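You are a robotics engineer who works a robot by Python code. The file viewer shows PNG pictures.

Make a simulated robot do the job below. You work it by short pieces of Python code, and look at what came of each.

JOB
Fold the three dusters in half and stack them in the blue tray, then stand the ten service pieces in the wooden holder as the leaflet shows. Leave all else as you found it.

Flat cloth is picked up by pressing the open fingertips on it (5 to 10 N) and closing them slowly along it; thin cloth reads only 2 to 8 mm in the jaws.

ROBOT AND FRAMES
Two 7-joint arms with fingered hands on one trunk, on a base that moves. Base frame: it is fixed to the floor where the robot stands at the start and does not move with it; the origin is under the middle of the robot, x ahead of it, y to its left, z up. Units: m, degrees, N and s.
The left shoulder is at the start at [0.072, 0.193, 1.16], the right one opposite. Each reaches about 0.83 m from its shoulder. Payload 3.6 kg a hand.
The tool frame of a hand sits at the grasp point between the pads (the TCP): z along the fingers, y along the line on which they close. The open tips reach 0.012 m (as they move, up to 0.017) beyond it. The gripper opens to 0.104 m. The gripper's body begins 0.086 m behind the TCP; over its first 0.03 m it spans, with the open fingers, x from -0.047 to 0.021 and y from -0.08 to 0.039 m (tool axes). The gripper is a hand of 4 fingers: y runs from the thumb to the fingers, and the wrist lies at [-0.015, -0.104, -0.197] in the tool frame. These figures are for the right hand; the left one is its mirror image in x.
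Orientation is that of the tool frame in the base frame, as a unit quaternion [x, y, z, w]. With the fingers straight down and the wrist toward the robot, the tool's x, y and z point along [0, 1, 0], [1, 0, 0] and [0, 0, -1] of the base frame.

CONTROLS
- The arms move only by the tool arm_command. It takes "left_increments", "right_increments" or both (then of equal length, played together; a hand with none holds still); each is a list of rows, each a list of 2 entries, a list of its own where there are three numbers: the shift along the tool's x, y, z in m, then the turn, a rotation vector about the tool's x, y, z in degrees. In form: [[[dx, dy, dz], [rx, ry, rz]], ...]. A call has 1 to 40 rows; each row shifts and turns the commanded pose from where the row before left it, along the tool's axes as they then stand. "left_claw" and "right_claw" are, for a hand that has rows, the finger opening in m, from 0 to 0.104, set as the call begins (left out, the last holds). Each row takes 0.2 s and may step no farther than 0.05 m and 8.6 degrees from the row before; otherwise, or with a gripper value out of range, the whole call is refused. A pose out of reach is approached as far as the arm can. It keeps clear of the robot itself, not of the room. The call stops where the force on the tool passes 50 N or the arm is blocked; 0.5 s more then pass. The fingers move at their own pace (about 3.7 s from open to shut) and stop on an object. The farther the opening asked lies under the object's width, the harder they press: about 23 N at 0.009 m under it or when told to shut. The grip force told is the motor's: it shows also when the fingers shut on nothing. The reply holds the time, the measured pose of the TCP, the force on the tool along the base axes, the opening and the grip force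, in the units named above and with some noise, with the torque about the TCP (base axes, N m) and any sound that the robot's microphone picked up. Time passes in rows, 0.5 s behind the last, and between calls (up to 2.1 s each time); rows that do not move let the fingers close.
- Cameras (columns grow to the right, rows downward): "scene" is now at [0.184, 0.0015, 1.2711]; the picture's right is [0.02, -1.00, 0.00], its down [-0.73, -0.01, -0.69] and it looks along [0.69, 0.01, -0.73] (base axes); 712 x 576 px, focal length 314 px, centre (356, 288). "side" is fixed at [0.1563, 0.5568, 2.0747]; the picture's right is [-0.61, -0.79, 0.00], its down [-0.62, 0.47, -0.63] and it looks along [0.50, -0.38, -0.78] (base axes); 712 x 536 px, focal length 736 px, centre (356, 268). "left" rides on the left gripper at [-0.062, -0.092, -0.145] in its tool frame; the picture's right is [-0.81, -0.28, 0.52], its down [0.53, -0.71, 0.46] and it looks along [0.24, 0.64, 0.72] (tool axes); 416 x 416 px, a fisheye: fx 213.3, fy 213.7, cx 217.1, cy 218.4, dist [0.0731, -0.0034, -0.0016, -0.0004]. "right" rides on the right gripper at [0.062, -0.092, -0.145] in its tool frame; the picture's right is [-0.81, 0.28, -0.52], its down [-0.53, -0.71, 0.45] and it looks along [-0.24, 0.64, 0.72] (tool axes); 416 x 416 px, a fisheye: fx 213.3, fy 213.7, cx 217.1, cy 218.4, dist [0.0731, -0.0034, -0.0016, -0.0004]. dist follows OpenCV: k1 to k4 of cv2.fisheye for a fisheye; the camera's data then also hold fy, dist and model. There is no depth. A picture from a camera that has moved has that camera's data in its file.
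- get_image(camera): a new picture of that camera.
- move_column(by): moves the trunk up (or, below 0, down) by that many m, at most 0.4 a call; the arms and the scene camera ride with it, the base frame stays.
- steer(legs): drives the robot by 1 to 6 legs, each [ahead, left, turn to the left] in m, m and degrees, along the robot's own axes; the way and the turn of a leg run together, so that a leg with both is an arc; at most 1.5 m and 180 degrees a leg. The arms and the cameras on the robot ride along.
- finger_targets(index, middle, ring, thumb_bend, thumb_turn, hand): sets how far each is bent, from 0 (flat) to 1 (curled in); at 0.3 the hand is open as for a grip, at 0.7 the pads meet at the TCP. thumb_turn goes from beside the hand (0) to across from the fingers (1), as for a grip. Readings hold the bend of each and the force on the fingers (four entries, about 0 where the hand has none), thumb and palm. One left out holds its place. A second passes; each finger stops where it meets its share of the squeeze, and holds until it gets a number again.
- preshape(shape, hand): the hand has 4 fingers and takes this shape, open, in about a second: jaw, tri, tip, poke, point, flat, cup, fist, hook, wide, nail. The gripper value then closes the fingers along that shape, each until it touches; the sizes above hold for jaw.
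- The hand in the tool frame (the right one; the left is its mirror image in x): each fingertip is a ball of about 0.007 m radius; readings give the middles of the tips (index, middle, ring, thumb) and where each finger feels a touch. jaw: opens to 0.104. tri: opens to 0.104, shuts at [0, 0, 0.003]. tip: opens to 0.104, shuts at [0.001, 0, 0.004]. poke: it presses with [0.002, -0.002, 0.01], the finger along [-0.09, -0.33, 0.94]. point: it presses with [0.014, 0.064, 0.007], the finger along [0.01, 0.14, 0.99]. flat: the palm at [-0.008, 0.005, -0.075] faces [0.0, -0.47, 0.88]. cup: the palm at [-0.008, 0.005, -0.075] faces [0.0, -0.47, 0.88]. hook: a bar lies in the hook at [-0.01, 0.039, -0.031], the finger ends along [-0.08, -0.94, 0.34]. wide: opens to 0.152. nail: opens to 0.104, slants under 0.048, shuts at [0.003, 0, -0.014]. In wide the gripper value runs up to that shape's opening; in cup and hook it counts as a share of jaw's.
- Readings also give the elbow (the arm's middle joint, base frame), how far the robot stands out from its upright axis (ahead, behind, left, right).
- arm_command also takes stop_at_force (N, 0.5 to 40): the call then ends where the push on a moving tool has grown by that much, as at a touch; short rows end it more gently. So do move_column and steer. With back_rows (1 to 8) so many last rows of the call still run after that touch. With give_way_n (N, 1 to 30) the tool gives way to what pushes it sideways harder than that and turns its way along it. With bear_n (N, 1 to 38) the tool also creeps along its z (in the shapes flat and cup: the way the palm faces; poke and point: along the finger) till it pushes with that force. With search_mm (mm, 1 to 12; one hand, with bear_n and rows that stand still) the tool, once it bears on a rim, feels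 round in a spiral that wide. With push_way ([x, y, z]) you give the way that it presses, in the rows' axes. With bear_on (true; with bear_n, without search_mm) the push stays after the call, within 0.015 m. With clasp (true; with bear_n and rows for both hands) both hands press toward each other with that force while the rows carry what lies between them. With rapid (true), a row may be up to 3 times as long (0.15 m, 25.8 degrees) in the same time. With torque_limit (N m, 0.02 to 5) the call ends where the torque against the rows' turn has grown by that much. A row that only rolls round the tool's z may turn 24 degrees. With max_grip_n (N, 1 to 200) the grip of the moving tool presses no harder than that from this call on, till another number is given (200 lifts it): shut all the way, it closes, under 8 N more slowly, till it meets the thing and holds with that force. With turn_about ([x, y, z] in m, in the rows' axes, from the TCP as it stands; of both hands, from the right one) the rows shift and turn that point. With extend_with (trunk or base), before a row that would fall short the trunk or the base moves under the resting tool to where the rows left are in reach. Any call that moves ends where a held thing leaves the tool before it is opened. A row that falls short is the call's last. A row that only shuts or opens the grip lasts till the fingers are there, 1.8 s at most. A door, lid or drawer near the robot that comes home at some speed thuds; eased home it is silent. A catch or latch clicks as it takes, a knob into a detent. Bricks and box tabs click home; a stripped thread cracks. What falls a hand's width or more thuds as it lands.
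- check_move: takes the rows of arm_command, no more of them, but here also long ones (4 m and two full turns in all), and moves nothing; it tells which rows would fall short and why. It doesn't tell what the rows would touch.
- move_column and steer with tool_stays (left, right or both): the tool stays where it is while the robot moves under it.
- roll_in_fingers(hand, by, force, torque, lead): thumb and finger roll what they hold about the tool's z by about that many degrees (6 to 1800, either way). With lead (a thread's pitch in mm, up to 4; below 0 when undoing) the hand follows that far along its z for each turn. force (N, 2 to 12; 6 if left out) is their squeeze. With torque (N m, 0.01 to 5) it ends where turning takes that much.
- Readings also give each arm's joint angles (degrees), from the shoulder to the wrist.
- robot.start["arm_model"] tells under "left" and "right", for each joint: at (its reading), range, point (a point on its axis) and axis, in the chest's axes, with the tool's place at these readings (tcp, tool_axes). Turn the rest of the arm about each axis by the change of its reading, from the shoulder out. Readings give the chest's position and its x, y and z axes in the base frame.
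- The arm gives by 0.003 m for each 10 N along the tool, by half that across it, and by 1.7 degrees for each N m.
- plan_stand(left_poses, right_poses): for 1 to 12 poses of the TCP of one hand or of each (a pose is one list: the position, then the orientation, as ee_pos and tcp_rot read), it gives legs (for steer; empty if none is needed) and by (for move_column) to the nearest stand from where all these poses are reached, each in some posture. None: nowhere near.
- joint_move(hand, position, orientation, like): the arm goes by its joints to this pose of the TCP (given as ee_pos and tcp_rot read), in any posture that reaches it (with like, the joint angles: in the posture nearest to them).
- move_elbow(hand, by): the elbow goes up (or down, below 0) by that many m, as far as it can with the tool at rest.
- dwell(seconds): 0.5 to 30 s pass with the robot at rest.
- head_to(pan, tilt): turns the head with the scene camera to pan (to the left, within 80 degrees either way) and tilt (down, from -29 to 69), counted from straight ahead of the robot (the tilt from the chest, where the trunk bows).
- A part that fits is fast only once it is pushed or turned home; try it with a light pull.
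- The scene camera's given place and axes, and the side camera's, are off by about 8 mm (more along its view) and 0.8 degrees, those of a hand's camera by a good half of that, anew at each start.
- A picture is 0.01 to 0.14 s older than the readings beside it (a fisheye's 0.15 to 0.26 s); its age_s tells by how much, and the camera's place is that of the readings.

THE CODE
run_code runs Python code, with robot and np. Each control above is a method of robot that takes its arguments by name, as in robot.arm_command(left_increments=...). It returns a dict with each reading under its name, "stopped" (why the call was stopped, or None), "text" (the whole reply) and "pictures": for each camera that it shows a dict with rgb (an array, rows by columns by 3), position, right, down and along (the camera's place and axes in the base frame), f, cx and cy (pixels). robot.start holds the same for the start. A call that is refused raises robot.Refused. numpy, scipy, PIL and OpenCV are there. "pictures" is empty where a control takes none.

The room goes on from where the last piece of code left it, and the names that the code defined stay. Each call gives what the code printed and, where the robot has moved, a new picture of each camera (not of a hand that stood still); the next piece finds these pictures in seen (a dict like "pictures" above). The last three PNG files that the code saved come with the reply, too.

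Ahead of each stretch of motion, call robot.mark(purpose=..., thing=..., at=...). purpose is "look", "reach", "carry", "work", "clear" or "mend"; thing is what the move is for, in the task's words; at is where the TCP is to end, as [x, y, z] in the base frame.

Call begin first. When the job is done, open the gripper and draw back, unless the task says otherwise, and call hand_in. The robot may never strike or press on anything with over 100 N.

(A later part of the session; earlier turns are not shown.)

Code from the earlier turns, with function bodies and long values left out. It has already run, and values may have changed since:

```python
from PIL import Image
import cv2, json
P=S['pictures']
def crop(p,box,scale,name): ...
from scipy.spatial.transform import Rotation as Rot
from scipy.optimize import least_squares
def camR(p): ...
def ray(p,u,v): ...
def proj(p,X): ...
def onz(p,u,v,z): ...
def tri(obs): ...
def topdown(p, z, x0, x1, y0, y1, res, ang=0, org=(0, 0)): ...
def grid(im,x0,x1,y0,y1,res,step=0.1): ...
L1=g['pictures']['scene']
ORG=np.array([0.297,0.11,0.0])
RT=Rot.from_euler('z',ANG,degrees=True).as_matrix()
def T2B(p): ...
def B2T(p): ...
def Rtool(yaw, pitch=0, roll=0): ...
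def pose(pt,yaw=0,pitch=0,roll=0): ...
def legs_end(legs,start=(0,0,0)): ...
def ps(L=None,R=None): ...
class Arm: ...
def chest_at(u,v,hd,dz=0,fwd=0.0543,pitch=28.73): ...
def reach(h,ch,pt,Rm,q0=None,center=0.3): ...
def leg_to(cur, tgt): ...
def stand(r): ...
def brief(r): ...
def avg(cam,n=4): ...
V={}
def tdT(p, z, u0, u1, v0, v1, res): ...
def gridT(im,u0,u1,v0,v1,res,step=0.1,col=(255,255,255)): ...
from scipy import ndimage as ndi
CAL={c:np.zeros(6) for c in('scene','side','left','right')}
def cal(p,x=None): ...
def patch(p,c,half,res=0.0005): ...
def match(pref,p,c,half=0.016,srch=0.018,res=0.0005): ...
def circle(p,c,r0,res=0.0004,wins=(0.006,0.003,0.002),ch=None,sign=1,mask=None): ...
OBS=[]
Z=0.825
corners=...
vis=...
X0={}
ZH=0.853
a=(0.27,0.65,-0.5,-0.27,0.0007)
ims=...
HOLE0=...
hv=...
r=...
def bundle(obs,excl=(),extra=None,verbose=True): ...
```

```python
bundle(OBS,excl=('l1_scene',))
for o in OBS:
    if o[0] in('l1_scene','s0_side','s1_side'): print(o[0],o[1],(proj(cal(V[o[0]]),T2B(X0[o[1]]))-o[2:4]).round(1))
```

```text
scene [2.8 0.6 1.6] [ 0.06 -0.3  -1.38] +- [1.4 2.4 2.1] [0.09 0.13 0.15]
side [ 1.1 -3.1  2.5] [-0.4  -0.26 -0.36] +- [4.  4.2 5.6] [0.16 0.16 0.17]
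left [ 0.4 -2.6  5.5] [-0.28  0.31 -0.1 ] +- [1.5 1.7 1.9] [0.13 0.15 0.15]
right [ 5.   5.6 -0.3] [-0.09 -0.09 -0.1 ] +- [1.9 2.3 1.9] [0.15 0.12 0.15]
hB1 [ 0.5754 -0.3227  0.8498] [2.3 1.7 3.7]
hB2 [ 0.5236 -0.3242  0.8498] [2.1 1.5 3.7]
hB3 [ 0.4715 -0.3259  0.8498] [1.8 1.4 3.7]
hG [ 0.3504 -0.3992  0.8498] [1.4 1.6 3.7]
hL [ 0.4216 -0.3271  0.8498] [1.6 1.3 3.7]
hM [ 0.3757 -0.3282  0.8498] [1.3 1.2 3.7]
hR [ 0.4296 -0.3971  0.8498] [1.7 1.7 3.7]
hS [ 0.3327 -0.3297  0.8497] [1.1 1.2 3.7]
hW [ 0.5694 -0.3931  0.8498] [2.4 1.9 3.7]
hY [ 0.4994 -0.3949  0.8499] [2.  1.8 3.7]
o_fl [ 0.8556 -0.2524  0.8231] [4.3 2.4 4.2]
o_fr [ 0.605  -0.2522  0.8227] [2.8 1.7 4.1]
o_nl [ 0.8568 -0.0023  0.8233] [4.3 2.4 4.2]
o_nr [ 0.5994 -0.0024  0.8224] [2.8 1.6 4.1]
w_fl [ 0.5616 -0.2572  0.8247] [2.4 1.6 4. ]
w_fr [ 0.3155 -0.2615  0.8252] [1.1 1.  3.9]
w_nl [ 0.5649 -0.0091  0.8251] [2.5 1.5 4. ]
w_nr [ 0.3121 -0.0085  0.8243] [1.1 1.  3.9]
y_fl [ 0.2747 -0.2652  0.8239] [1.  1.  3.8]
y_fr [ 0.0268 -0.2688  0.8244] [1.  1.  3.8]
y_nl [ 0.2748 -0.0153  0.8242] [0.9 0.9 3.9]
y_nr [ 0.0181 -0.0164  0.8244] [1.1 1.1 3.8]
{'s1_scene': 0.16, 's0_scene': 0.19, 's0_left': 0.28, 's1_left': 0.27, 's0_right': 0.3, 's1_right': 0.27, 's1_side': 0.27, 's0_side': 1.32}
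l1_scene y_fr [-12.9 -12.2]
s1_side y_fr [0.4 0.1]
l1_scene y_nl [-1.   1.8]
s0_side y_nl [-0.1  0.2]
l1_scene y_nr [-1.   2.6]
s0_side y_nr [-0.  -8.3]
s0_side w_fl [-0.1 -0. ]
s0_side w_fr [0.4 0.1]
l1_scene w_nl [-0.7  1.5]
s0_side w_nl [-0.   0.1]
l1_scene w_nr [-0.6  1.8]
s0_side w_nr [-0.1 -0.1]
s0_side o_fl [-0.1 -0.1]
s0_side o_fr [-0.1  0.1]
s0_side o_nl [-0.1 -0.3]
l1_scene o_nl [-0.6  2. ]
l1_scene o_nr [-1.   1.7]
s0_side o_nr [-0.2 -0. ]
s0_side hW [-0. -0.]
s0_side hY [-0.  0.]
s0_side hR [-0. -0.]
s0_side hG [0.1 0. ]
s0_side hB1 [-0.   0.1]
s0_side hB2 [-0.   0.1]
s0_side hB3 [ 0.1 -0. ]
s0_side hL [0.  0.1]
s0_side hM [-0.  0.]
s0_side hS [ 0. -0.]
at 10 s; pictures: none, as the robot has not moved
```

```python
OBS=[o for o in OBS if (o[0],o[1]) not in(('l1_scene','y_fr'),('s0_side','y_nr'))]
bundle(OBS)
a=(-0.02,0.32,-0.31,0.02,0.0005)
i1=gridT(tdT(cal(V['s1_scene']),0.825,*a),*a,0.05); i2=gridT(tdT(cal(V['s0_scene']),0.825,*a),*a,0.05)
Image.fromarray(np.hstack([i1,i2])).save('a.png')
a=(0.58,1.02,-0.52,-0.05,0.0007)
i1=gridT(tdT(cal(V['s0_side']),0.852,*a),*a,0.05); i2=gridT(tdT(cal(V['s0_scene']),0.852,*a),*a,0.05)
Image.fromarray(np.hstack([i1,i2])).save('b.png')
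```

```text
scene [1.5 2.1 3.6] [ 0.08 -0.16 -1.03] +- [0.8 1.6 1.8] [0.09 0.08 0.07]
side [ 0.4 -2.8  4.7] [-0.41 -0.13  0.01] +- [3.9 4.2 2.5] [0.16 0.15 0.11]
left [ 1.6 -1.6  7.1] [-0.12  0.38  0.18] +- [1.5 1.4 1.7] [0.11 0.14 0.1 ]
right [1.8 6.7 0.4] [-0.22  0.1   0.19] +- [1.4 1.3 1.8] [0.12 0.09 0.11]
hB1 [ 0.5737 -0.3248  0.8486] [0.9 0.8 2.4]
hB2 [ 0.5218 -0.3259  0.8485] [0.8 0.8 2.4]
hB3 [ 0.4697 -0.3272  0.8485] [0.8 0.7 2.4]
hG [ 0.3483 -0.3994  0.8485] [0.8 0.6 2.4]
hL [ 0.4199 -0.328   0.8485] [0.7 0.6 2.4]
hM [ 0.374  -0.3289  0.8486] [0.7 0.5 2.4]
hR [ 0.4273 -0.3979  0.8485] [0.9 0.7 2.4]
hS [ 0.3311 -0.33    0.8485] [0.6 0.5 2.4]
hW [ 0.5671 -0.395   0.8485] [1.  0.8 2.4]
hY [ 0.4972 -0.3962  0.8486] [0.9 0.7 2.4]
o_fl [ 0.8543 -0.2562  0.8222] [2.  1.5 2.8]
o_fr [ 0.6035 -0.2544  0.8217] [1.3 1.2 2.7]
o_nl [ 0.8573 -0.0062  0.8227] [1.9 1.5 2.8]
o_nr [ 0.5996 -0.0051  0.8216] [1.2 1.  2.7]
w_fl [ 0.5603 -0.2593  0.8235] [1.2 1.1 2.6]
w_fr [ 0.3144 -0.2619  0.824 ] [0.8 0.7 2.5]
w_nl [ 0.5652 -0.0115  0.824 ] [1.  0.9 2.6]
w_nr [ 0.3127 -0.0093  0.8231] [0.6 0.6 2.5]
y_fl [ 0.2738 -0.2654  0.8226] [0.8 0.7 2.5]
y_fr [ 0.0264 -0.2673  0.8229] [0.5 0.6 2.5]
y_nl [ 0.2754 -0.016   0.823 ] [0.6 0.5 2.5]
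y_nr [ 0.0196 -0.0155  0.8232] [0.5 0.4 2.5]
{'s1_scene': 0.21, 's0_scene': 0.17, 's0_left': 0.34, 's1_left': 0.28, 's0_right': 0.3, 's1_right': 0.29, 's1_side': 0.17, 'l1_scene': 0.2, 's0_side': 0.11}
at 10 s; pictures: a.png, b.png
```

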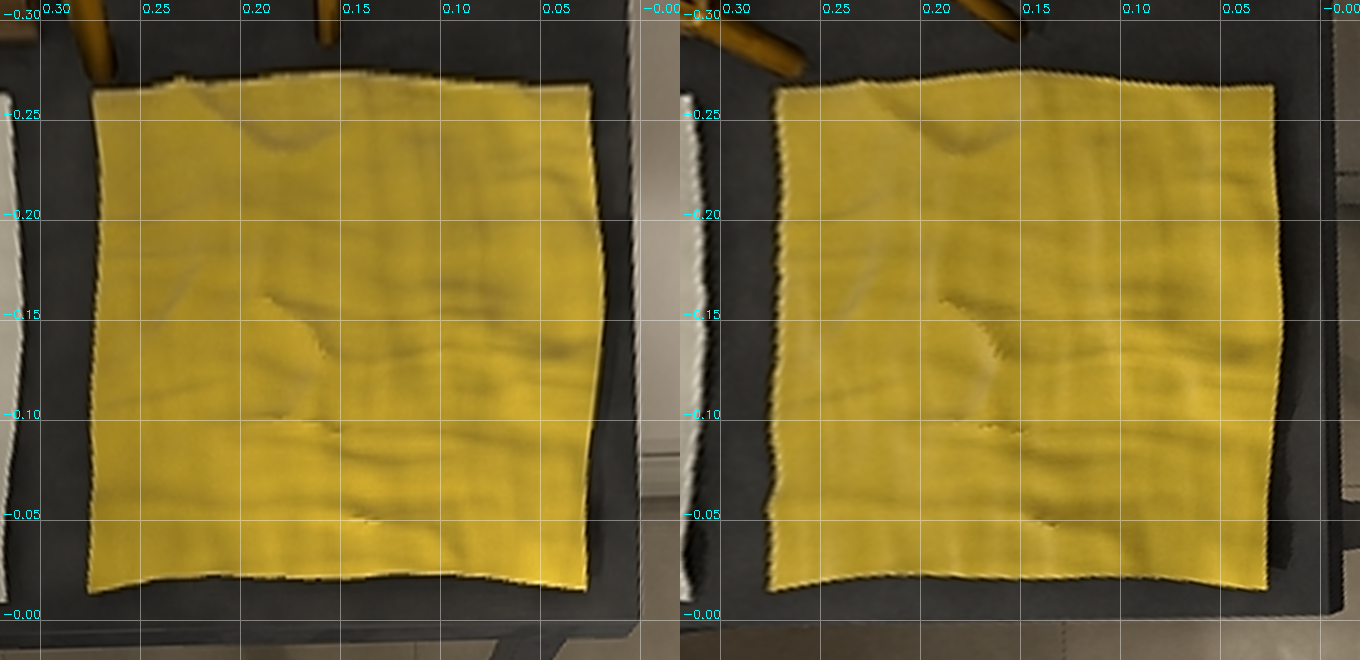

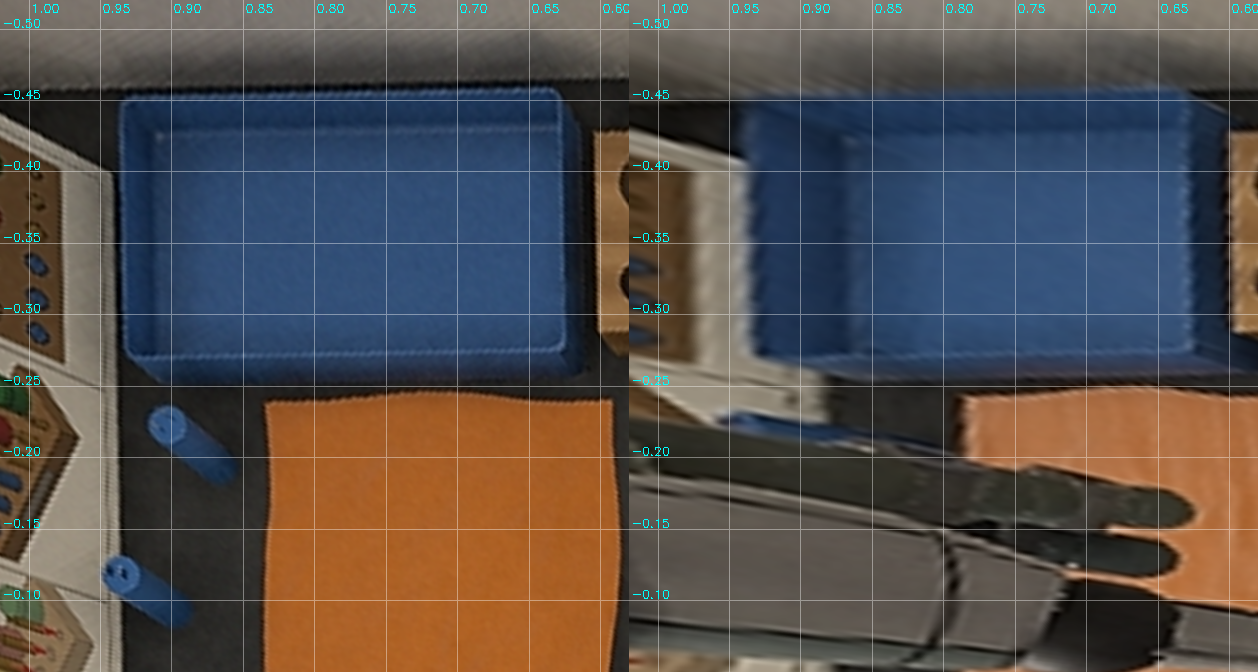

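```python
from scipy.spatial.transform import Slerp
ST={'r':r if isinstance(r,dict) else None}
def now():
    return ST['r']
def curpose(h):
    r=now(); return B2T(r[h+'_ee_pos']),Rot.from_quat(r[h+'_tcp_rot']).as_matrix()
def dense(wps,rad=0.04):
    # polyline with rounded corners -> dense points and waypoint parameter
    P_=[np.asarray(w,float) for w in wps]; pts=[P_[0]]; par=[0.0]
    for i in range(1,len(P_)-1):
        a,b,c=P_[i-1],P_[i],P_[i+1]; la,lc=np.linalg.norm(b-a),np.linalg.norm(c-b)
        if la<1e-6 or lc<1e-6: pts.append(b);par.append(i);continue
        d1=min(rad,la*0.5); d2=min(rad,lc*0.5); s=b+(a-b)/la*d1; e=b+(c-b)/lc*d2
        for t in np.linspace(0,1,11):
            pts.append((1-t)**2*s+2*t*(1-t)*b+t*t*e); par.append(i-d1/la+t*(d1/la+d2/lc))
    pts.append(P_[-1]); par.append(len(P_)-1.0)
    return np.array(pts),np.array(par)
def path(h,wps,n=None,step=0.035,rstep=6.5,rad=0.04,ease=True,start=None):
    p0,R0_=curpose(h) if start is None else start
    Ps=[p0]+[np.asarray(w[0],float) for w in wps]; Rs=[R0_]
    for w in wps: Rs.append(Rs[-1] if (len(w)<2 or w[1] is None) else w[1])
    pts,par=dense(Ps,rad); sl=Slerp(np.arange(len(Rs)),Rot.from_matrix(np.array(Rs)))
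    par=np.clip(par,0,len(Rs)-1); rr=sl(par)
    c=np.maximum(np.linalg.norm(np.diff(pts,axis=0),axis=1)/step,np.degrees((rr[1:]*rr[:-1].inv()).magnitude())/rstep)+1e-9
    cum=np.r_[0,np.cumsum(c)]
    need=int(np.ceil(cum[-1]))+(2 if ease and cum[-1]>1 else 0)
    n=max(need,1) if n is None else n
    w=np.ones(n)
    if ease and n>=4: w[0]=0.4; w[-1]=0.3; w[1]=0.85; w[-2]=min(w[-2],0.7)
    s=np.cumsum(w)/w.sum()*cum[-1]
    out=[(np.array([np.interp(x,cum,pts[:,k]) for k in range(3)]),sl(float(np.clip(np.interp(x,cum,par),0,len(Rs)-1))).as_matrix()) for x in s]
    return [(p0,R0_)]+out
def rows(pl):
    out=[]
    for (p,R),(p2,R2) in zip(pl[:-1],pl[1:]):
        out.append([[float(x) for x in R.T@(RT@(p2-p))],[float(x) for x in np.degrees(Rot.from_matrix(R.T@R2).as_rotvec())]])
    return out
def mk(L=None,R=None,n=None,**kw):
    d={h:w for h,w in(('left',L),('right',R)) if w}
    if n is None: n=max(len(path(h,w,**kw))-1 for h,w in d.items())
    return {h+'_increments':rows(path(h,w,n=n,**kw)) for h,w in d.items()}
def chk(a):
    r=robot.check_move(**{k:v for k,v in a.items() if k.endswith('increments')}); print('check:',r['text'][:700]); return r
def do(a,quiet=False,**kw):
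    r=robot.arm_command(**a,**kw); ST['r']=r
    if not quiet: brief(r)
    return r
def still(n,hands=('left','right')): return {h+'_increments':[[[0,0,0],[0,0,0]]]*n for h in hands}
def mark(purpose,thing,pt): robot.mark(purpose=purpose,thing=thing,at=[float(x) for x in T2B(pt)])
print(type(r))
g=robot.get_image(camera='scene'); print(g.keys())
```

```text
<class 'numpy.float64'>
dict_keys(['stopped', 'text', 'taken', 'pictures'])
at 10 s; pictures: none, as the robot has not moved
```

```python
ST['r']={'left_ee_pos':[0.5876,0.0822,1.0809],'left_tcp_rot':[0.978,0.209,-0.002,0.001],'right_ee_pos':[0.2263,0.0062,0.9864],'right_tcp_rot':[0.978,0.208,0.003,-0.001]}
R00=Rtool(0)
a=mk(L=[([0.245,-0.145,0.862],R00)],R=[([0.03,-0.135,0.93],R00),([0.053,-0.146,0.862],R00)])
print(len(a['left_increments']))
c=chk(a)
```

```text
9
check: every row is in reach
left fingertips at the last pose, as now bent (base frame): [[0.597, 0.019, 0.859], [0.613, 0.025, 0.858], [0.629, 0.031, 0.862], [0.556, 0.129, 0.86]]
right fingertips at the last pose, as now bent (base frame): [[0.432, -0.054, 0.859], [0.417, -0.061, 0.858], [0.401, -0.068, 0.862], [0.38, 0.051, 0.86]]
at 10 s; pictures: scene, side
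```

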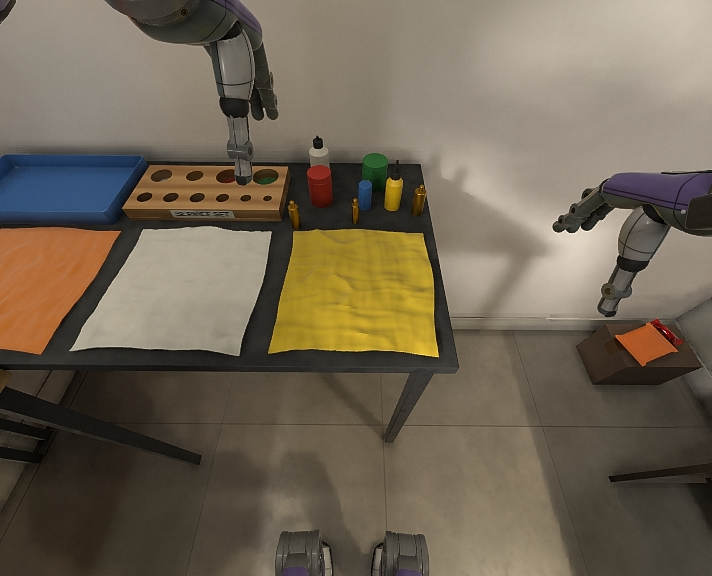

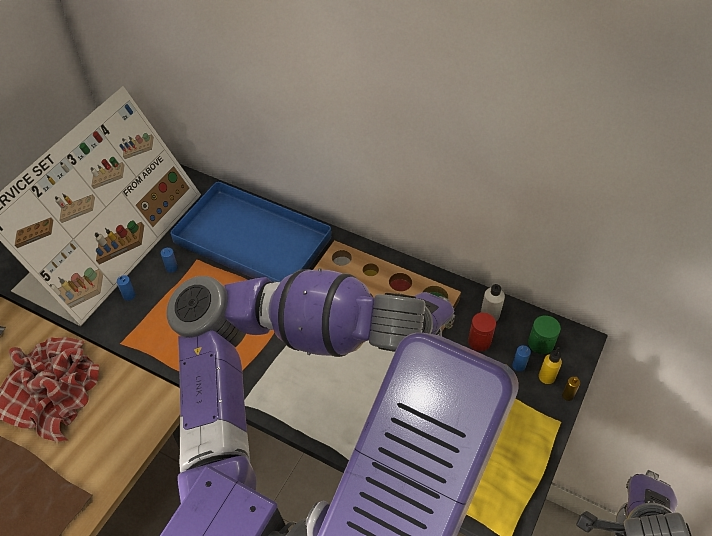

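```python
a=mk(L=[([0.245,-0.145,0.852],R00)],R=[([0.03,-0.135,0.93],R00),([0.053,-0.146,0.852],R00)],n=11)
mark('reach','yellow duster',[0.245,-0.145,0.838])
r=do(a,left_claw=0.05,right_claw=0.05)
print(r['left_fingertips'],r['right_fingertips'])
```

```text
left T [ 0.2446 -0.1452  0.8519] F [-0.2, 0.4, -0.5] w 0.0499 gf 0.0 q [ 99  44 -90 122  34 -80  83] elb [0.54 0.04 1.08]
right T [ 0.0528 -0.1455  0.8514] F [0.1, -0.2, 0.0] w 0.0499 gf 0.0 q [ 64  33 -48 122  19 -95  55] elb [-0.2   0.1   0.95]
stand (np.float64(0.1484), np.float64(0.3458), np.float64(0.38)) chest [0.316, 0.4337, 1.1697] t 12.9 stopped None
>> left joints allow a turn about the tool's z of: [230.0, -100.0]
>> right joints allow a turn about the tool's z of: [30.0, -230.0]
[[-0.0063, 0.0322, 0.004], [0.011, 0.0319, 0.004], [0.0267, 0.0332, -0.0008], [-0.0001, -0.033, 0.0029]] [[0.0066, 0.032, 0.0039], [-0.0117, 0.0319, 0.0036], [-0.0272, 0.0335, -0.0006], [0.0006, -0.0324, 0.0032]]
at 13 s; pictures: scene, right, left, side
```

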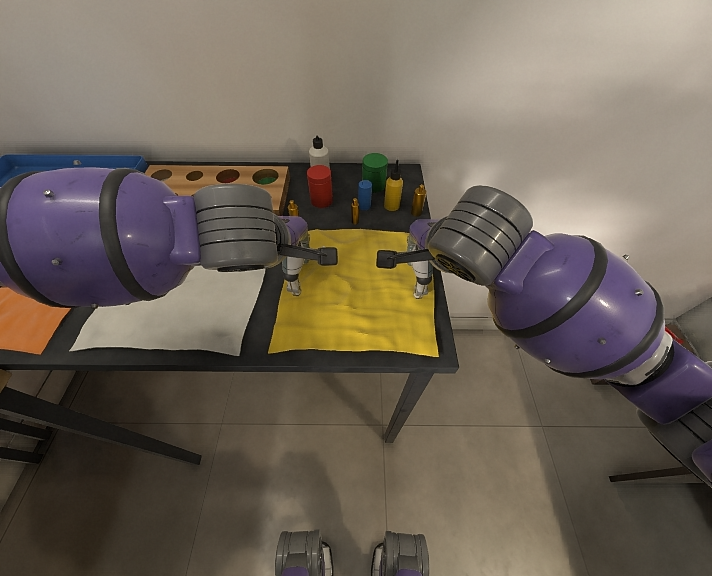

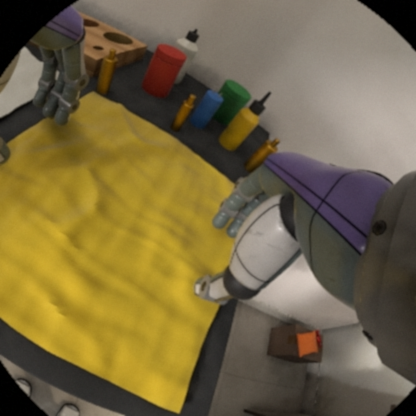

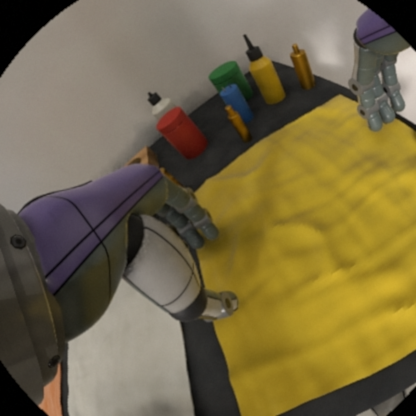

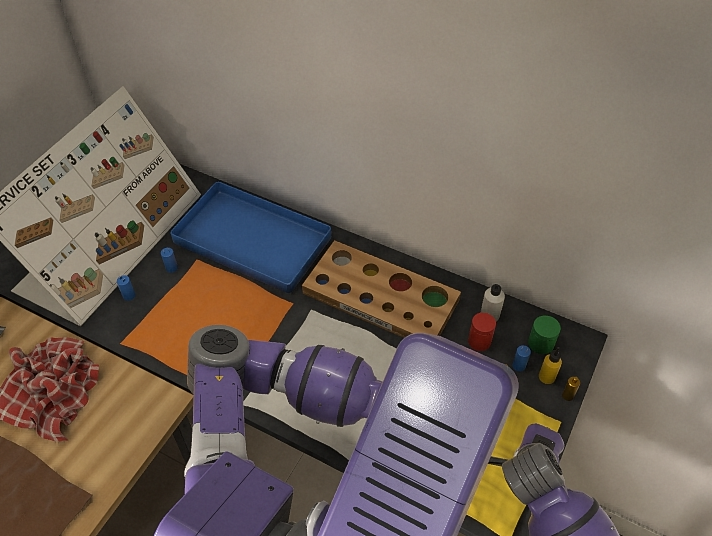

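```python
for k in('scene','left','right','side'): V['s2_'+k]=avg(k)
mark('work','yellow duster',[0.245,-0.145,0.832])
a=mk(L=[([0.245,-0.145,0.840],R00)],R=[([0.053,-0.146,0.840],R00)],n=2)
for k in a: a[k]+= [[[0,0,0],[0,0,0]]]*6
r=do(a,bear_n=7)
print(r['left_finger forces'],r['right_finger forces'],r['left_fingertips'],r['right_fingertips'])
```

```text
left T [ 0.245  -0.1453  0.8325] F [0.0, 1.7, 7.2] w 0.0495 gf 0.1 q [ 97  44 -91 120  31 -78  83] elb [0.53 0.05 1.07]
right T [ 0.0527 -0.1469  0.8326] F [0.1, -0.7, 7.4] w 0.0501 gf 0.1 q [ 62  33 -49 120  17 -92  56] elb [-0.19  0.1   0.94]
stand (np.float64(0.1484), np.float64(0.3458), np.float64(0.38)) chest [0.3156, 0.4345, 1.1698] t 14.8 stopped None
>> left_mean force: [0.11, 0.66, 5.84]
>> right_mean force: [-0.04, -0.58, 6.01]
>> left joints allow a turn about the tool's z of: [230.0, -100.0]
>> right joints allow a turn about the tool's z of: [30.0, -230.0]
[0.0, 0.1, 0.0, 0.0, 0.0, 0.0] [0.0, 0.1, 0.0, 0.0, 0.0, 0.0] [[-0.0065, 0.0303, 0.0042], [0.0115, 0.031, 0.0031], [0.0267, 0.0332, -0.0008], [-0.0001, -0.033, 0.0029]] [[0.0066, 0.032, 0.0039], [-0.0117, 0.0319, 0.0036], [-0.0272, 0.0335, -0.0006], [0.0006, -0.0324, 0.0032]]
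at 15 s; pictures: scene, right, left, side
```

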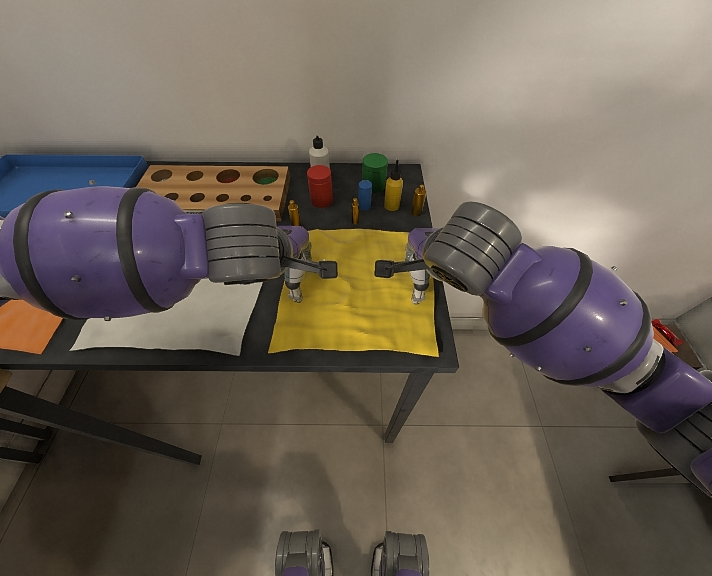

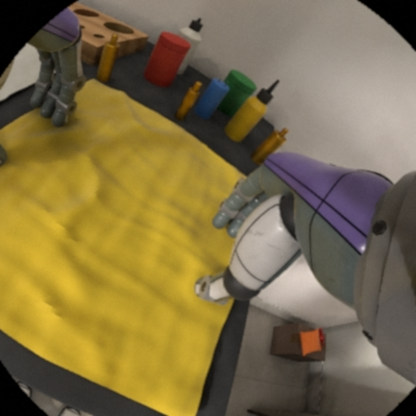

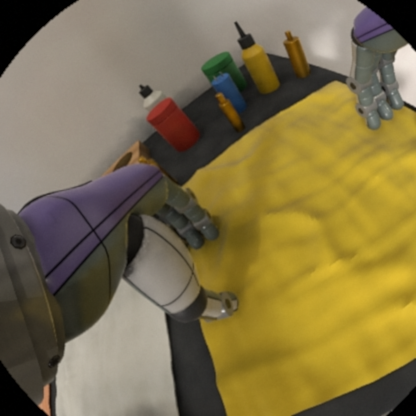

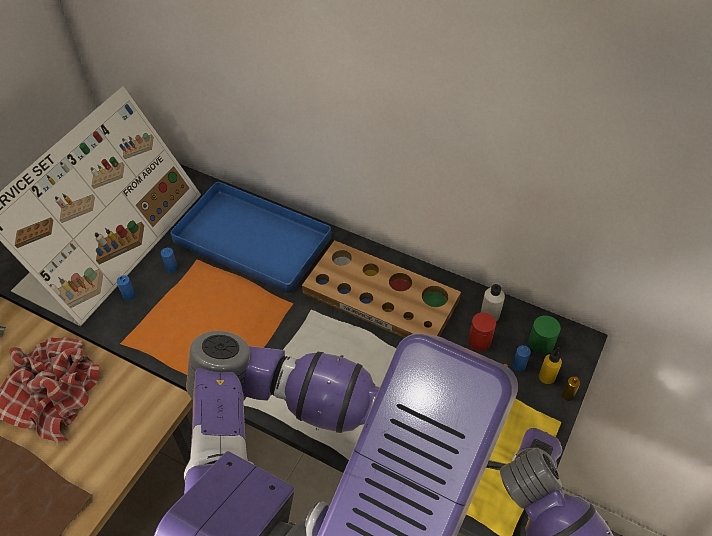

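```python
def cop(r,h):
    R=Rot.from_quat(r[h+'_tcp_rot']).as_matrix(); F=R.T@np.array(r[h+'_wrist_force']); M=R.T@np.array(r[h+'_moment'])
    return F.round(2),M.round(3),'cop y',round(M[0]/F[2],4),'cop x',round(-M[1]/F[2],4)
for h in('left','right'): print(cop(r,h), Rot.from_matrix(R00.T@curpose(h)[1]).as_rotvec(degrees=True))
print(r['text'])
```

```text
(array([ 0.67, -1.52, -7.21]), array([-0.2  ,  0.034, -0.02 ]), 'cop y', np.float64(0.0277), 'cop x', np.float64(0.0048)) [-0.3598  0.0422  0.3185]
(array([-0.19,  0.7 , -7.4 ]), array([ 0.265,  0.015, -0.   ]), 'cop y', np.float64(-0.0359), 'cop x', np.float64(0.002)) [-0.1122 -0.0233  0.4308]
time_s: 14.8
left_ee_pos: [0.5796, 0.0744, 0.8325]
left_tcp_rot: [0.98, 0.201, 0.001, 0.003]
left_wrist_force: [0.0, 1.7, 7.2]
left_mean force: [0.11, 0.66, 5.84]
left_moment: [-0.17, -0.11, 0.02]
left_grip_width: 0.0495
left_gripper_force: 0.1
left_shape: jaw
left_bend: [0.51, 0.51, 0.51, 0.5, 1.0]
left_finger forces: [0.0, 0.1, 0.0, 0.0, 0.0, 0.0]
left_fingertips: [[-0.0065, 0.0303, 0.0042], [0.0115, 0.031, 0.0031], [0.0267, 0.0332, -0.0008], [-0.0001, -0.033, 0.0029]]
left_joint angles: [96.6, 43.5, -90.7, 120.5, 30.7, -78.1, 83.3]
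left_elbow: [0.769, 0.365, 1.067]
right_ee_pos: [0.4039, -0.0037, 0.8326]
right_tcp_rot: [0.98, 0.2, 0.0, 0.001]
right_wrist_force: [0.1, -0.7, 7.4]
right_mean force: [-0.04, -0.58, 6.01]
right_moment: [0.25, 0.09, 0.0]
right_grip_width: 0.0501
right_gripper_force: 0.1
right_shape: jaw
right_bend: [0.51, 0.51, 0.51, 0.52, 1.0]
right_finger forces: [0.0, 0.1, 0.0, 0.0, 0.0, 0.0]
right_fingertips: [[0.0066, 0.032, 0.0039], [-0.0117, 0.0319, 0.0036], [-0.0272, 0.0335, -0.0006], [0.0006, -0.0324, 0.0032]]
right_joint angles: [61.6, 32.6, -48.8, 120.3, 17.1, -92.3, 55.7]
right_elbow: [0.077, 0.128, 0.94]
left joints allow a turn about the tool's z of: [230.0, -100.0]
right joints allow a turn about the tool's z of: [30.0, -230.0]
trunk travel left (down, up): [-0.394, 0.142]
robot x, y, heading: [0.2952, 0.4863, -65.9]
stands out: [0.56, 0.26, 0.45, 0.42]
chest position: [0.3156, 0.4345, 1.1698]
chest axes: [[0.355, -0.802, -0.4804], [0.9144, 0.4048, 0.0], [0.1945, -0.4393, 0.877]]
head pan, tilt: [0.1, 55.0]
at 15 s; pictures: none, as the robot has not moved
```

```python
z0=[[0,0,0],[0,0,0]]
r=do({'left_increments':[[[0,0,0],[-0.9,0,0]]]+[z0]*3,'right_increments':[[[0,0,0],[0.9,0,0]]]+[z0]*3},bear_n=9)
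for h in('left','right'): print(cop(r,h), Rot.from_matrix(R00.T@curpose(h)[1]).as_rotvec(degrees=True),r[h+'_fingertips'])
```

```text
left T [ 0.2447 -0.1446  0.8331] F [-0.2, 0.3, 9.6] w 0.0493 gf 0.1 q [ 96  43 -91 121  30 -79  84] elb [0.53 0.05 1.07]
right T [ 0.0527 -0.147   0.8323] F [-0.2, -0.6, 7.1] w 0.0508 gf 0.0 q [ 62  32 -49 120  18 -92  55] elb [-0.19  0.1   0.94]
stand (np.float64(0.1485), np.float64(0.3458), np.float64(0.38)) chest [0.3154, 0.4346, 1.1698] t 16.1 stopped None
>> left_mean force: [-0.41, 0.65, 8.94]
>> left_touch: [-, -, -, [-0.0042, -0.0359, 0.0119]]
>> right_mean force: [-0.4, -0.62, 7.91]
>> left joints allow a turn about the tool's z of: [230.0, -100.0]
>> right joints allow a turn about the tool's z of: [30.0, -230.0]
(array([ 0. , -0.2, -9.6]), array([ 0.256,  0.012, -0.018]), 'cop y', np.float64(-0.0267), 'cop x', np.float64(0.0013)) [-0.9016  0.3974  0.3185] [[-0.0059, 0.0321, 0.0034], [0.0111, 0.0323, 0.0043], [0.0267, 0.0332, -0.0008], [0.0005, -0.0317, 0.0024]]
(array([-0.41,  0.43, -7.1 ]), array([-0.196, -0.052,  0.   ]), 'cop y', np.float64(0.0275), 'cop x', np.float64(-0.0073)) [0.3367 0.07   0.1832] [[0.0066, 0.032, 0.0039], [-0.0117, 0.0319, 0.0036], [-0.0272, 0.0335, -0.0006], [0.0004, -0.0339, 0.0039]]
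at 16 s; pictures: scene, side
```

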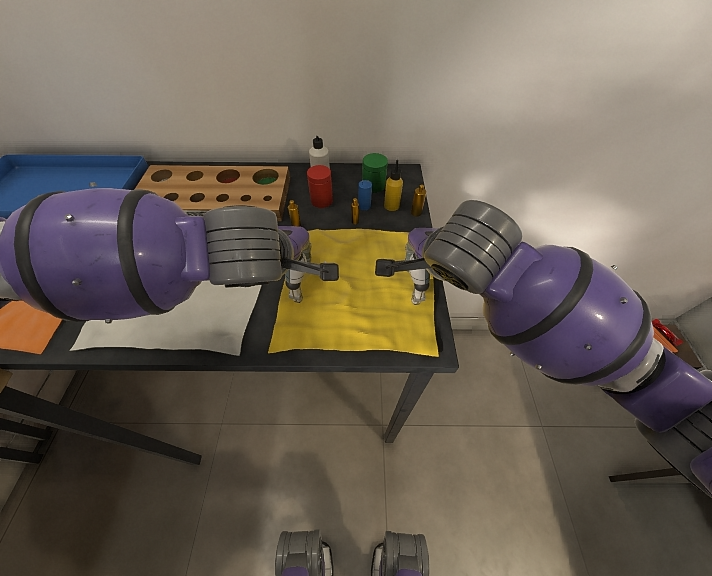

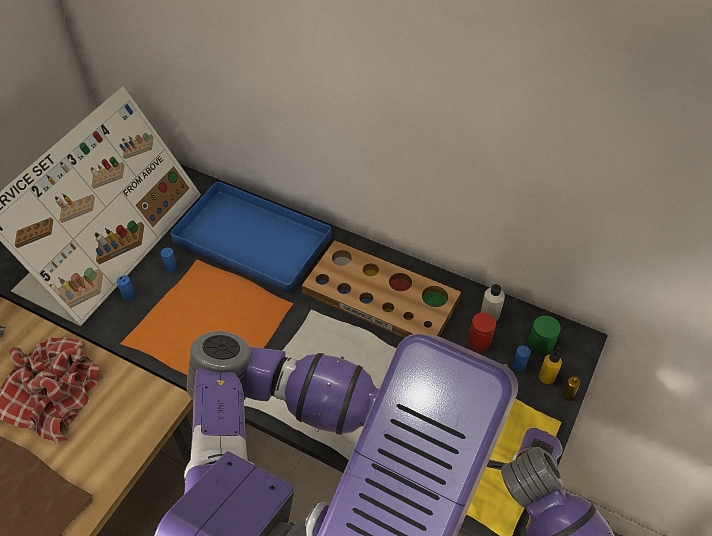

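```python
r=do({'left_increments':[[[0,0,0],[0.4,0,0]]]+[z0]*11,'right_increments':[[[0,0,0],[-0.42,0,0]]]+[z0]*11},bear_n=8,left_claw=0.0,right_claw=0.0)
for h in('left','right'): print(cop(r,h), Rot.from_matrix(R00.T@curpose(h)[1]).as_rotvec(degrees=True),r[h+'_fingertips'],r[h+'_finger forces'])
ims=[cv2.resize(avg(k,2)['rgb'][60:400,40:380],None,fx=2,fy=2,interpolation=cv2.INTER_CUBIC) for k in('left','right')]
Image.fromarray(np.hstack(ims)).save('a.png')
```

```text
left T [ 0.2442 -0.1456  0.8318] F [-1.9, -0.8, 9.8] w 0.0118 gf 23.2 q [ 96  43 -91 121  30 -78  84] elb [0.53 0.05 1.06]
right T [ 0.0529 -0.1483  0.8321] F [2.1, -2.6, 10.7] w 0.0221 gf 22.1 q [ 62  32 -49 120  17 -92  55] elb [-0.19  0.11  0.94]
stand (np.float64(0.1484), np.float64(0.3458), np.float64(0.37)) chest [0.3155, 0.4345, 1.1699] t 19.0 stopped None
>> left_mean force: [-0.13, -0.53, 7.37]
>> right_mean force: [0.42, -1.3, 7.79]
>> left joints allow a turn about the tool's z of: [230.0, -100.0]
>> right joints allow a turn about the tool's z of: [30.0, -230.0]
(array([-2.07,  0.13, -9.8 ]), array([-0.093, -0.062,  0.029]), 'cop y', np.float64(0.0095), 'cop x', np.float64(-0.0063)) [-0.8085 -0.0511  0.4308] [[-0.0054, 0.0115, 0.0028], [0.0116, 0.0137, 0.0016], [0.0268, 0.0133, -0.0002], [-0.0007, 0.006, -0.0028]] [0.0, 0.0, 0.0, 0.1, 0.1, 0.1]
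(array([  0.94,   3.25, -10.69]), array([-0.17 , -0.084, -0.051]), 'cop y', np.float64(0.0159), 'cop x', np.float64(-0.0079)) [-0.1589  0.2011  0.1832] [[0.0061, 0.0181, 0.0045], [-0.0113, 0.0191, 0.0034], [-0.0275, 0.0104, 0.001], [0.0007, -0.0147, 0.0022]] [0.1, 0.0, 0.0, 0.0, 0.0, 0.0]
at 20 s; pictures: scene, right, left, side, a.png
```

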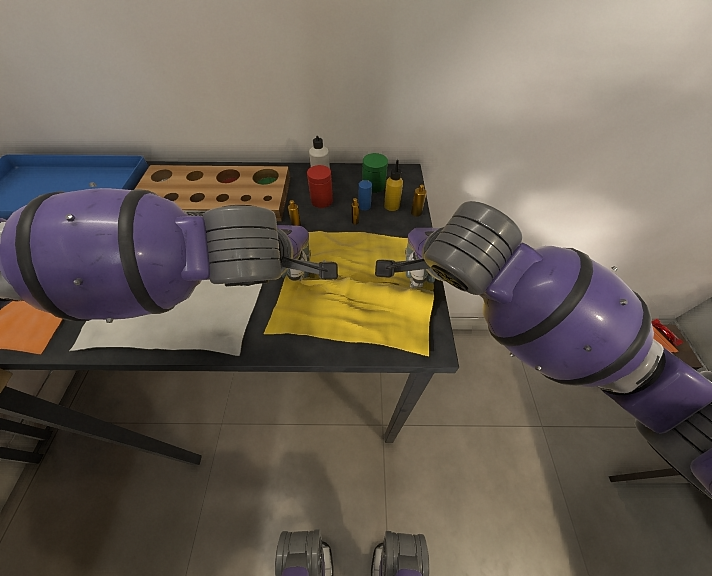

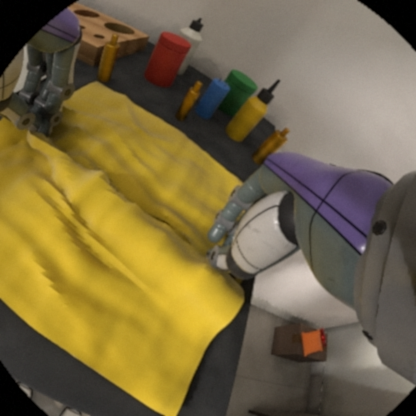

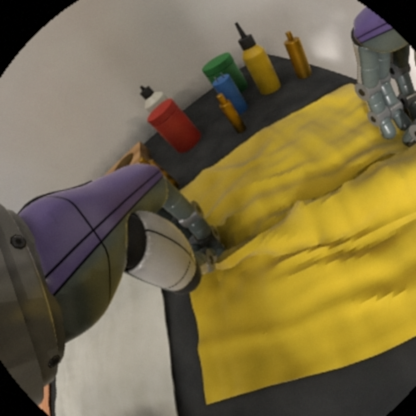

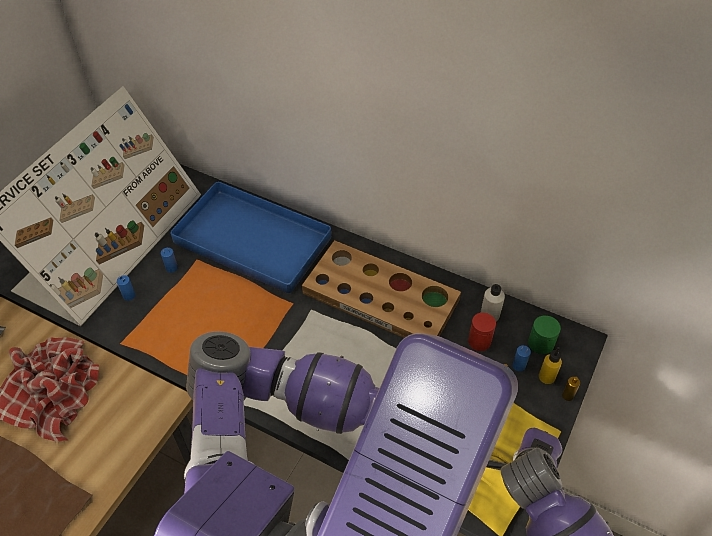

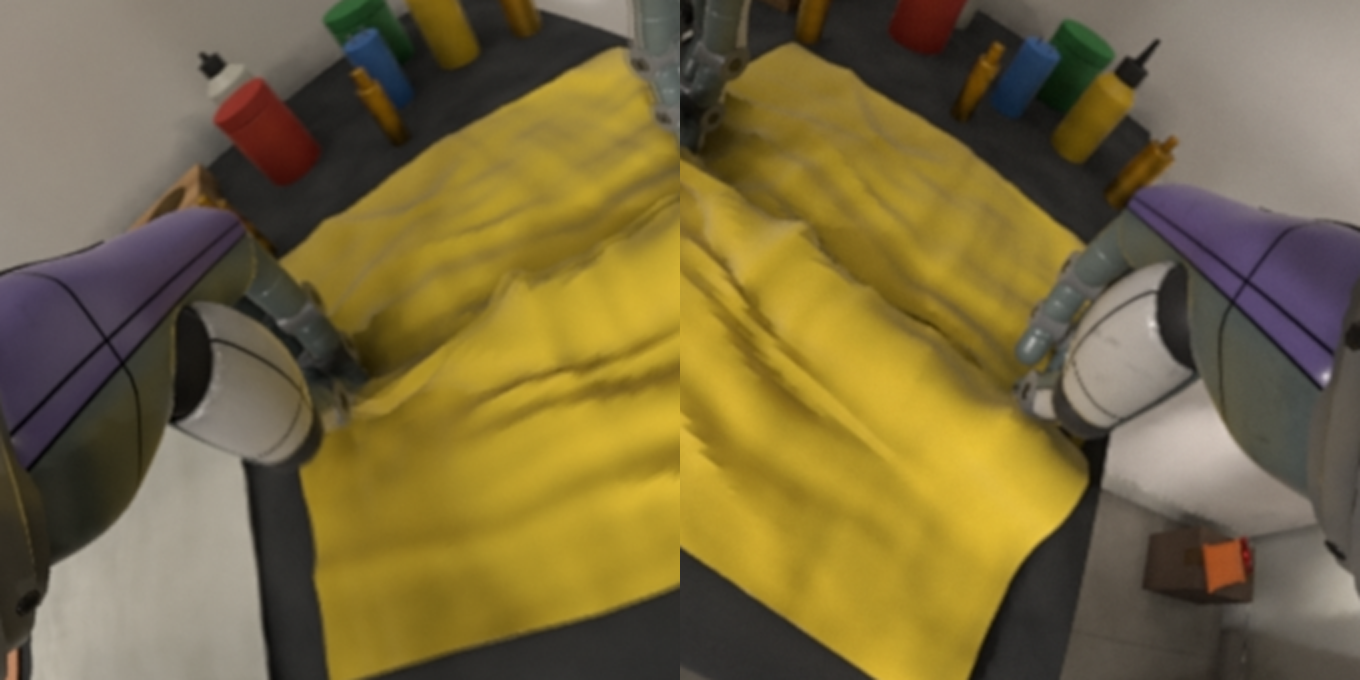

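```python
G={k:avg(k,4) for k in('left','right','scene')}
def zoom(p,box,s): 
    x0,y0,x1,y1=box; return cv2.resize(p['rgb'][y0:y1,x0:x1],None,fx=s,fy=s,interpolation=cv2.INTER_CUBIC)
def zoomat(p,pt,half,s):
    u,v=proj(cal(p),T2B(pt)); M=np.array([[s,0,(half-u)*s],[0,s,(half-v)*s]],float)
    return cv2.warpAffine(p['rgb'],M,(int(2*half*s),int(2*half*s)),flags=cv2.INTER_CUBIC)
pl,pr=curpose('left')[0],curpose('right')[0]
Image.fromarray(np.vstack([np.hstack([zoomat(G['left'],pl,50,6),zoomat(G['right'],pr,50,6)]),np.hstack([zoomat(G['right'],pl,50,6),zoomat(G['left'],pr,50,6)])])).save('a.png')
a=(-0.02,0.32,-0.31,0.02,0.0005)
Image.fromarray(gridT(tdT(cal(G['scene']),0.823,*a),*a,0.05)).save('b.png')
```

```text
at 20 s; pictures: a.png, b.png
```

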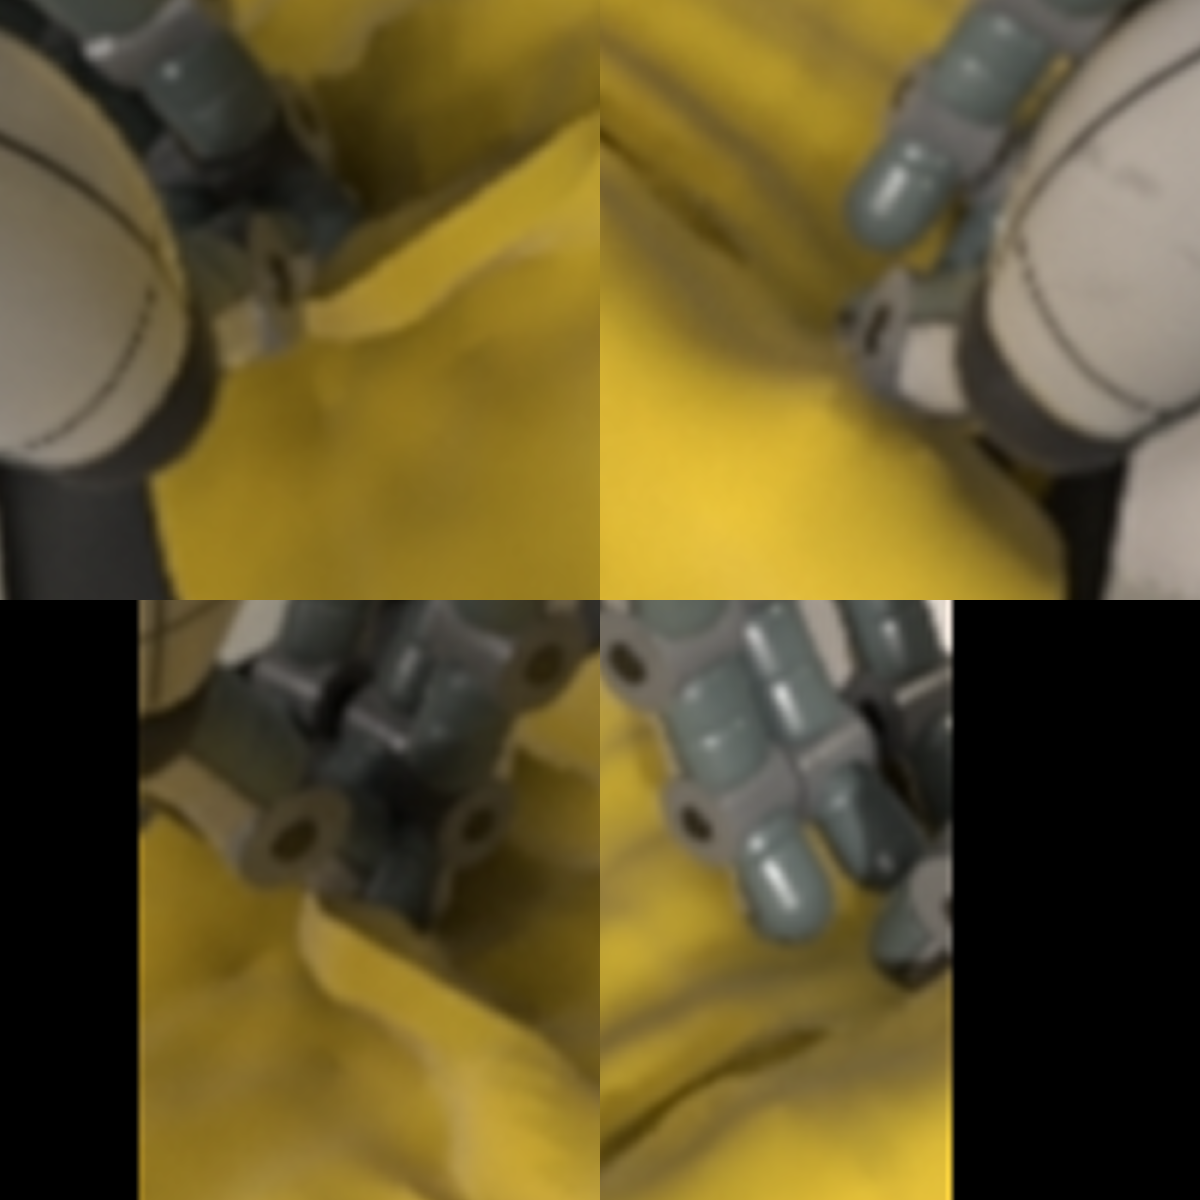

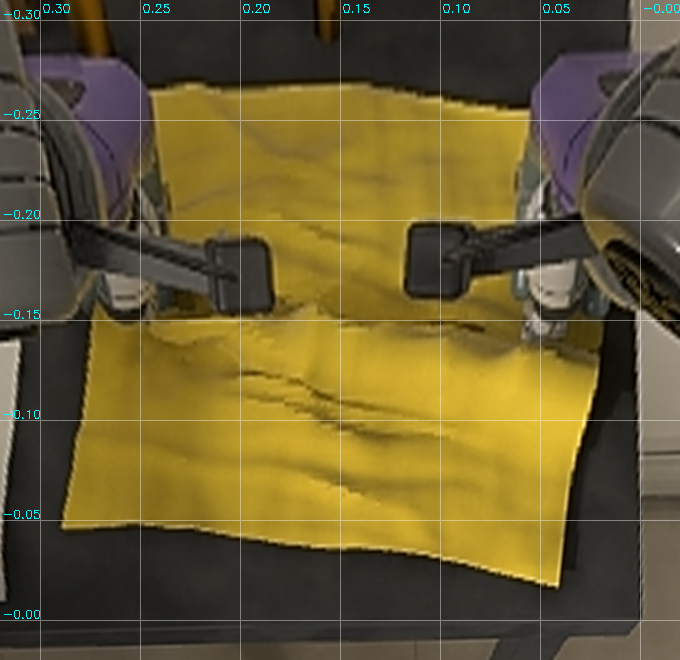

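```python
mark('mend','yellow duster',[0.056,-0.138,0.832])
p,R=curpose('right'); Rr=R00@Rot.from_euler('x',-0.1,degrees=True).as_matrix()
r=do(mk(R=[([0.055,-0.143,0.846],Rr)],n=2),quiet=True)
a=mk(R=[([0.057,-0.138,0.846],Rr)],n=2); a['right_increments']+=[z0]*7
r=do(a,right_claw=0.075,quiet=True)
a=mk(R=[([0.057,-0.138,0.837],Rr)],n=2); a['right_increments']+=[z0]*5
r=do(a,bear_n=6)
for h in('left','right'): print(cop(r,h), Rot.from_matrix(R00.T@curpose(h)[1]).as_rotvec(degrees=True),r[h+'_fingertips'],r[h+'_finger forces'])
```

```text
left T [ 0.2429 -0.1469  0.8324] F [0.3, -0.6, 0.9] w 0.005 gf 23.0 q [ 96  43 -90 121  29 -78  84] elb [0.53 0.05 1.06]
right T [ 0.0572 -0.1388  0.8321] F [-0.3, -0.1, 6.3] w 0.0756 gf 0.1 q [ 61  32 -49 122  16 -93  56] elb [-0.19  0.11  0.94]
stand (np.float64(0.1484), np.float64(0.3458), np.float64(0.38)) chest [0.3159, 0.4341, 1.1698] t 25.4 stopped None
>> left_mean force: [0.28, -0.56, 0.78]
>> right_mean force: [-0.18, -0.4, 6.2]
>> right joints allow a turn about the tool's z of: [30.0, -230.0]
(array([ 0.04,  0.69, -0.89]), array([-0.028, -0.012,  0.01 ]), 'cop y', np.float64(0.0312), 'cop x', np.float64(-0.0135)) [-1.2571 -0.1445  0.4307] [[-0.0021, 0.0074, 0.0037], [0.0117, 0.0124, 0.0014], [0.0274, 0.0077, 0.0003], [0.0055, 0.0072, -0.003]] [0.0, 0.0, 0.0, 0.0, 0.0, 0.1]
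(array([-0.35,  0.  , -6.3 ]), array([ 0.075, -0.022,  0.02 ]), 'cop y', np.float64(-0.0119), 'cop x', np.float64(-0.0034)) [-0.2898 -0.2943 -0.2655] [[0.0063, 0.0444, 0.0038], [-0.0109, 0.0442, 0.0035], [-0.0286, 0.0445, 0.0008], [0.0, -0.046, 0.0029]] [0.1, 0.1, 0.1, 0.0, 0.0, 0.0]
at 25 s; pictures: scene, right, side
```

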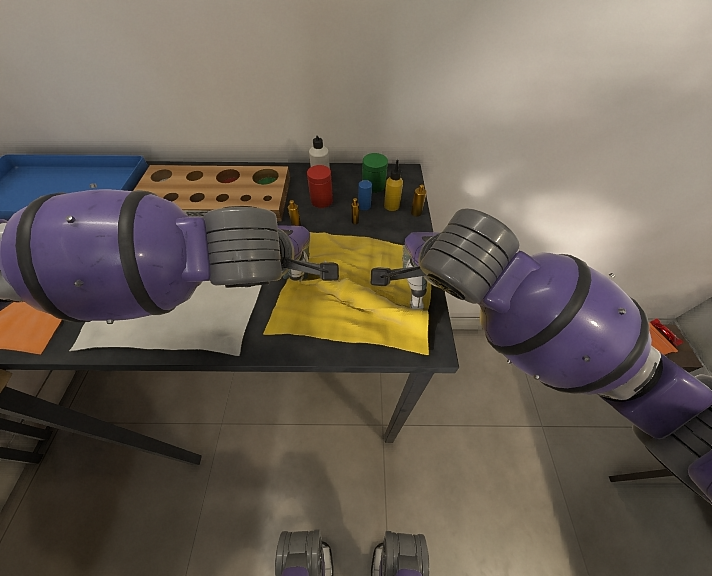

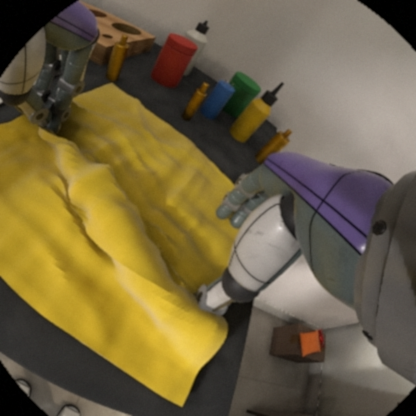

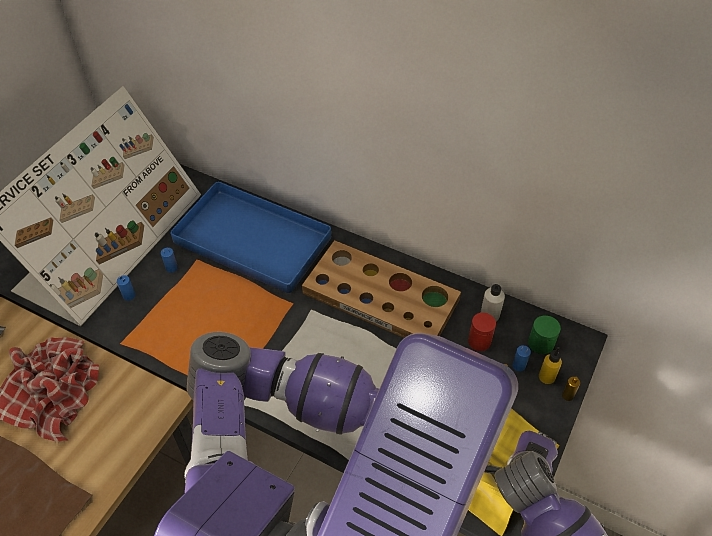

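```python
G={k:avg(k,3) for k in('left','right','scene')}
a=(-0.02,0.32,-0.31,0.02,0.0007)
ims=[gridT(tdT(cal(G[k]),0.823,*a),*a,0.05) for k in('scene','right','left')]
Image.fromarray(np.hstack(ims)).save('b.png')
Image.fromarray(np.hstack([zoom(G['left'],(100,60,416,416),2),zoom(G['right'],(0,60,316,416),2)])).save('a.png')
```

```text
at 25 s; pictures: b.png, a.png
```

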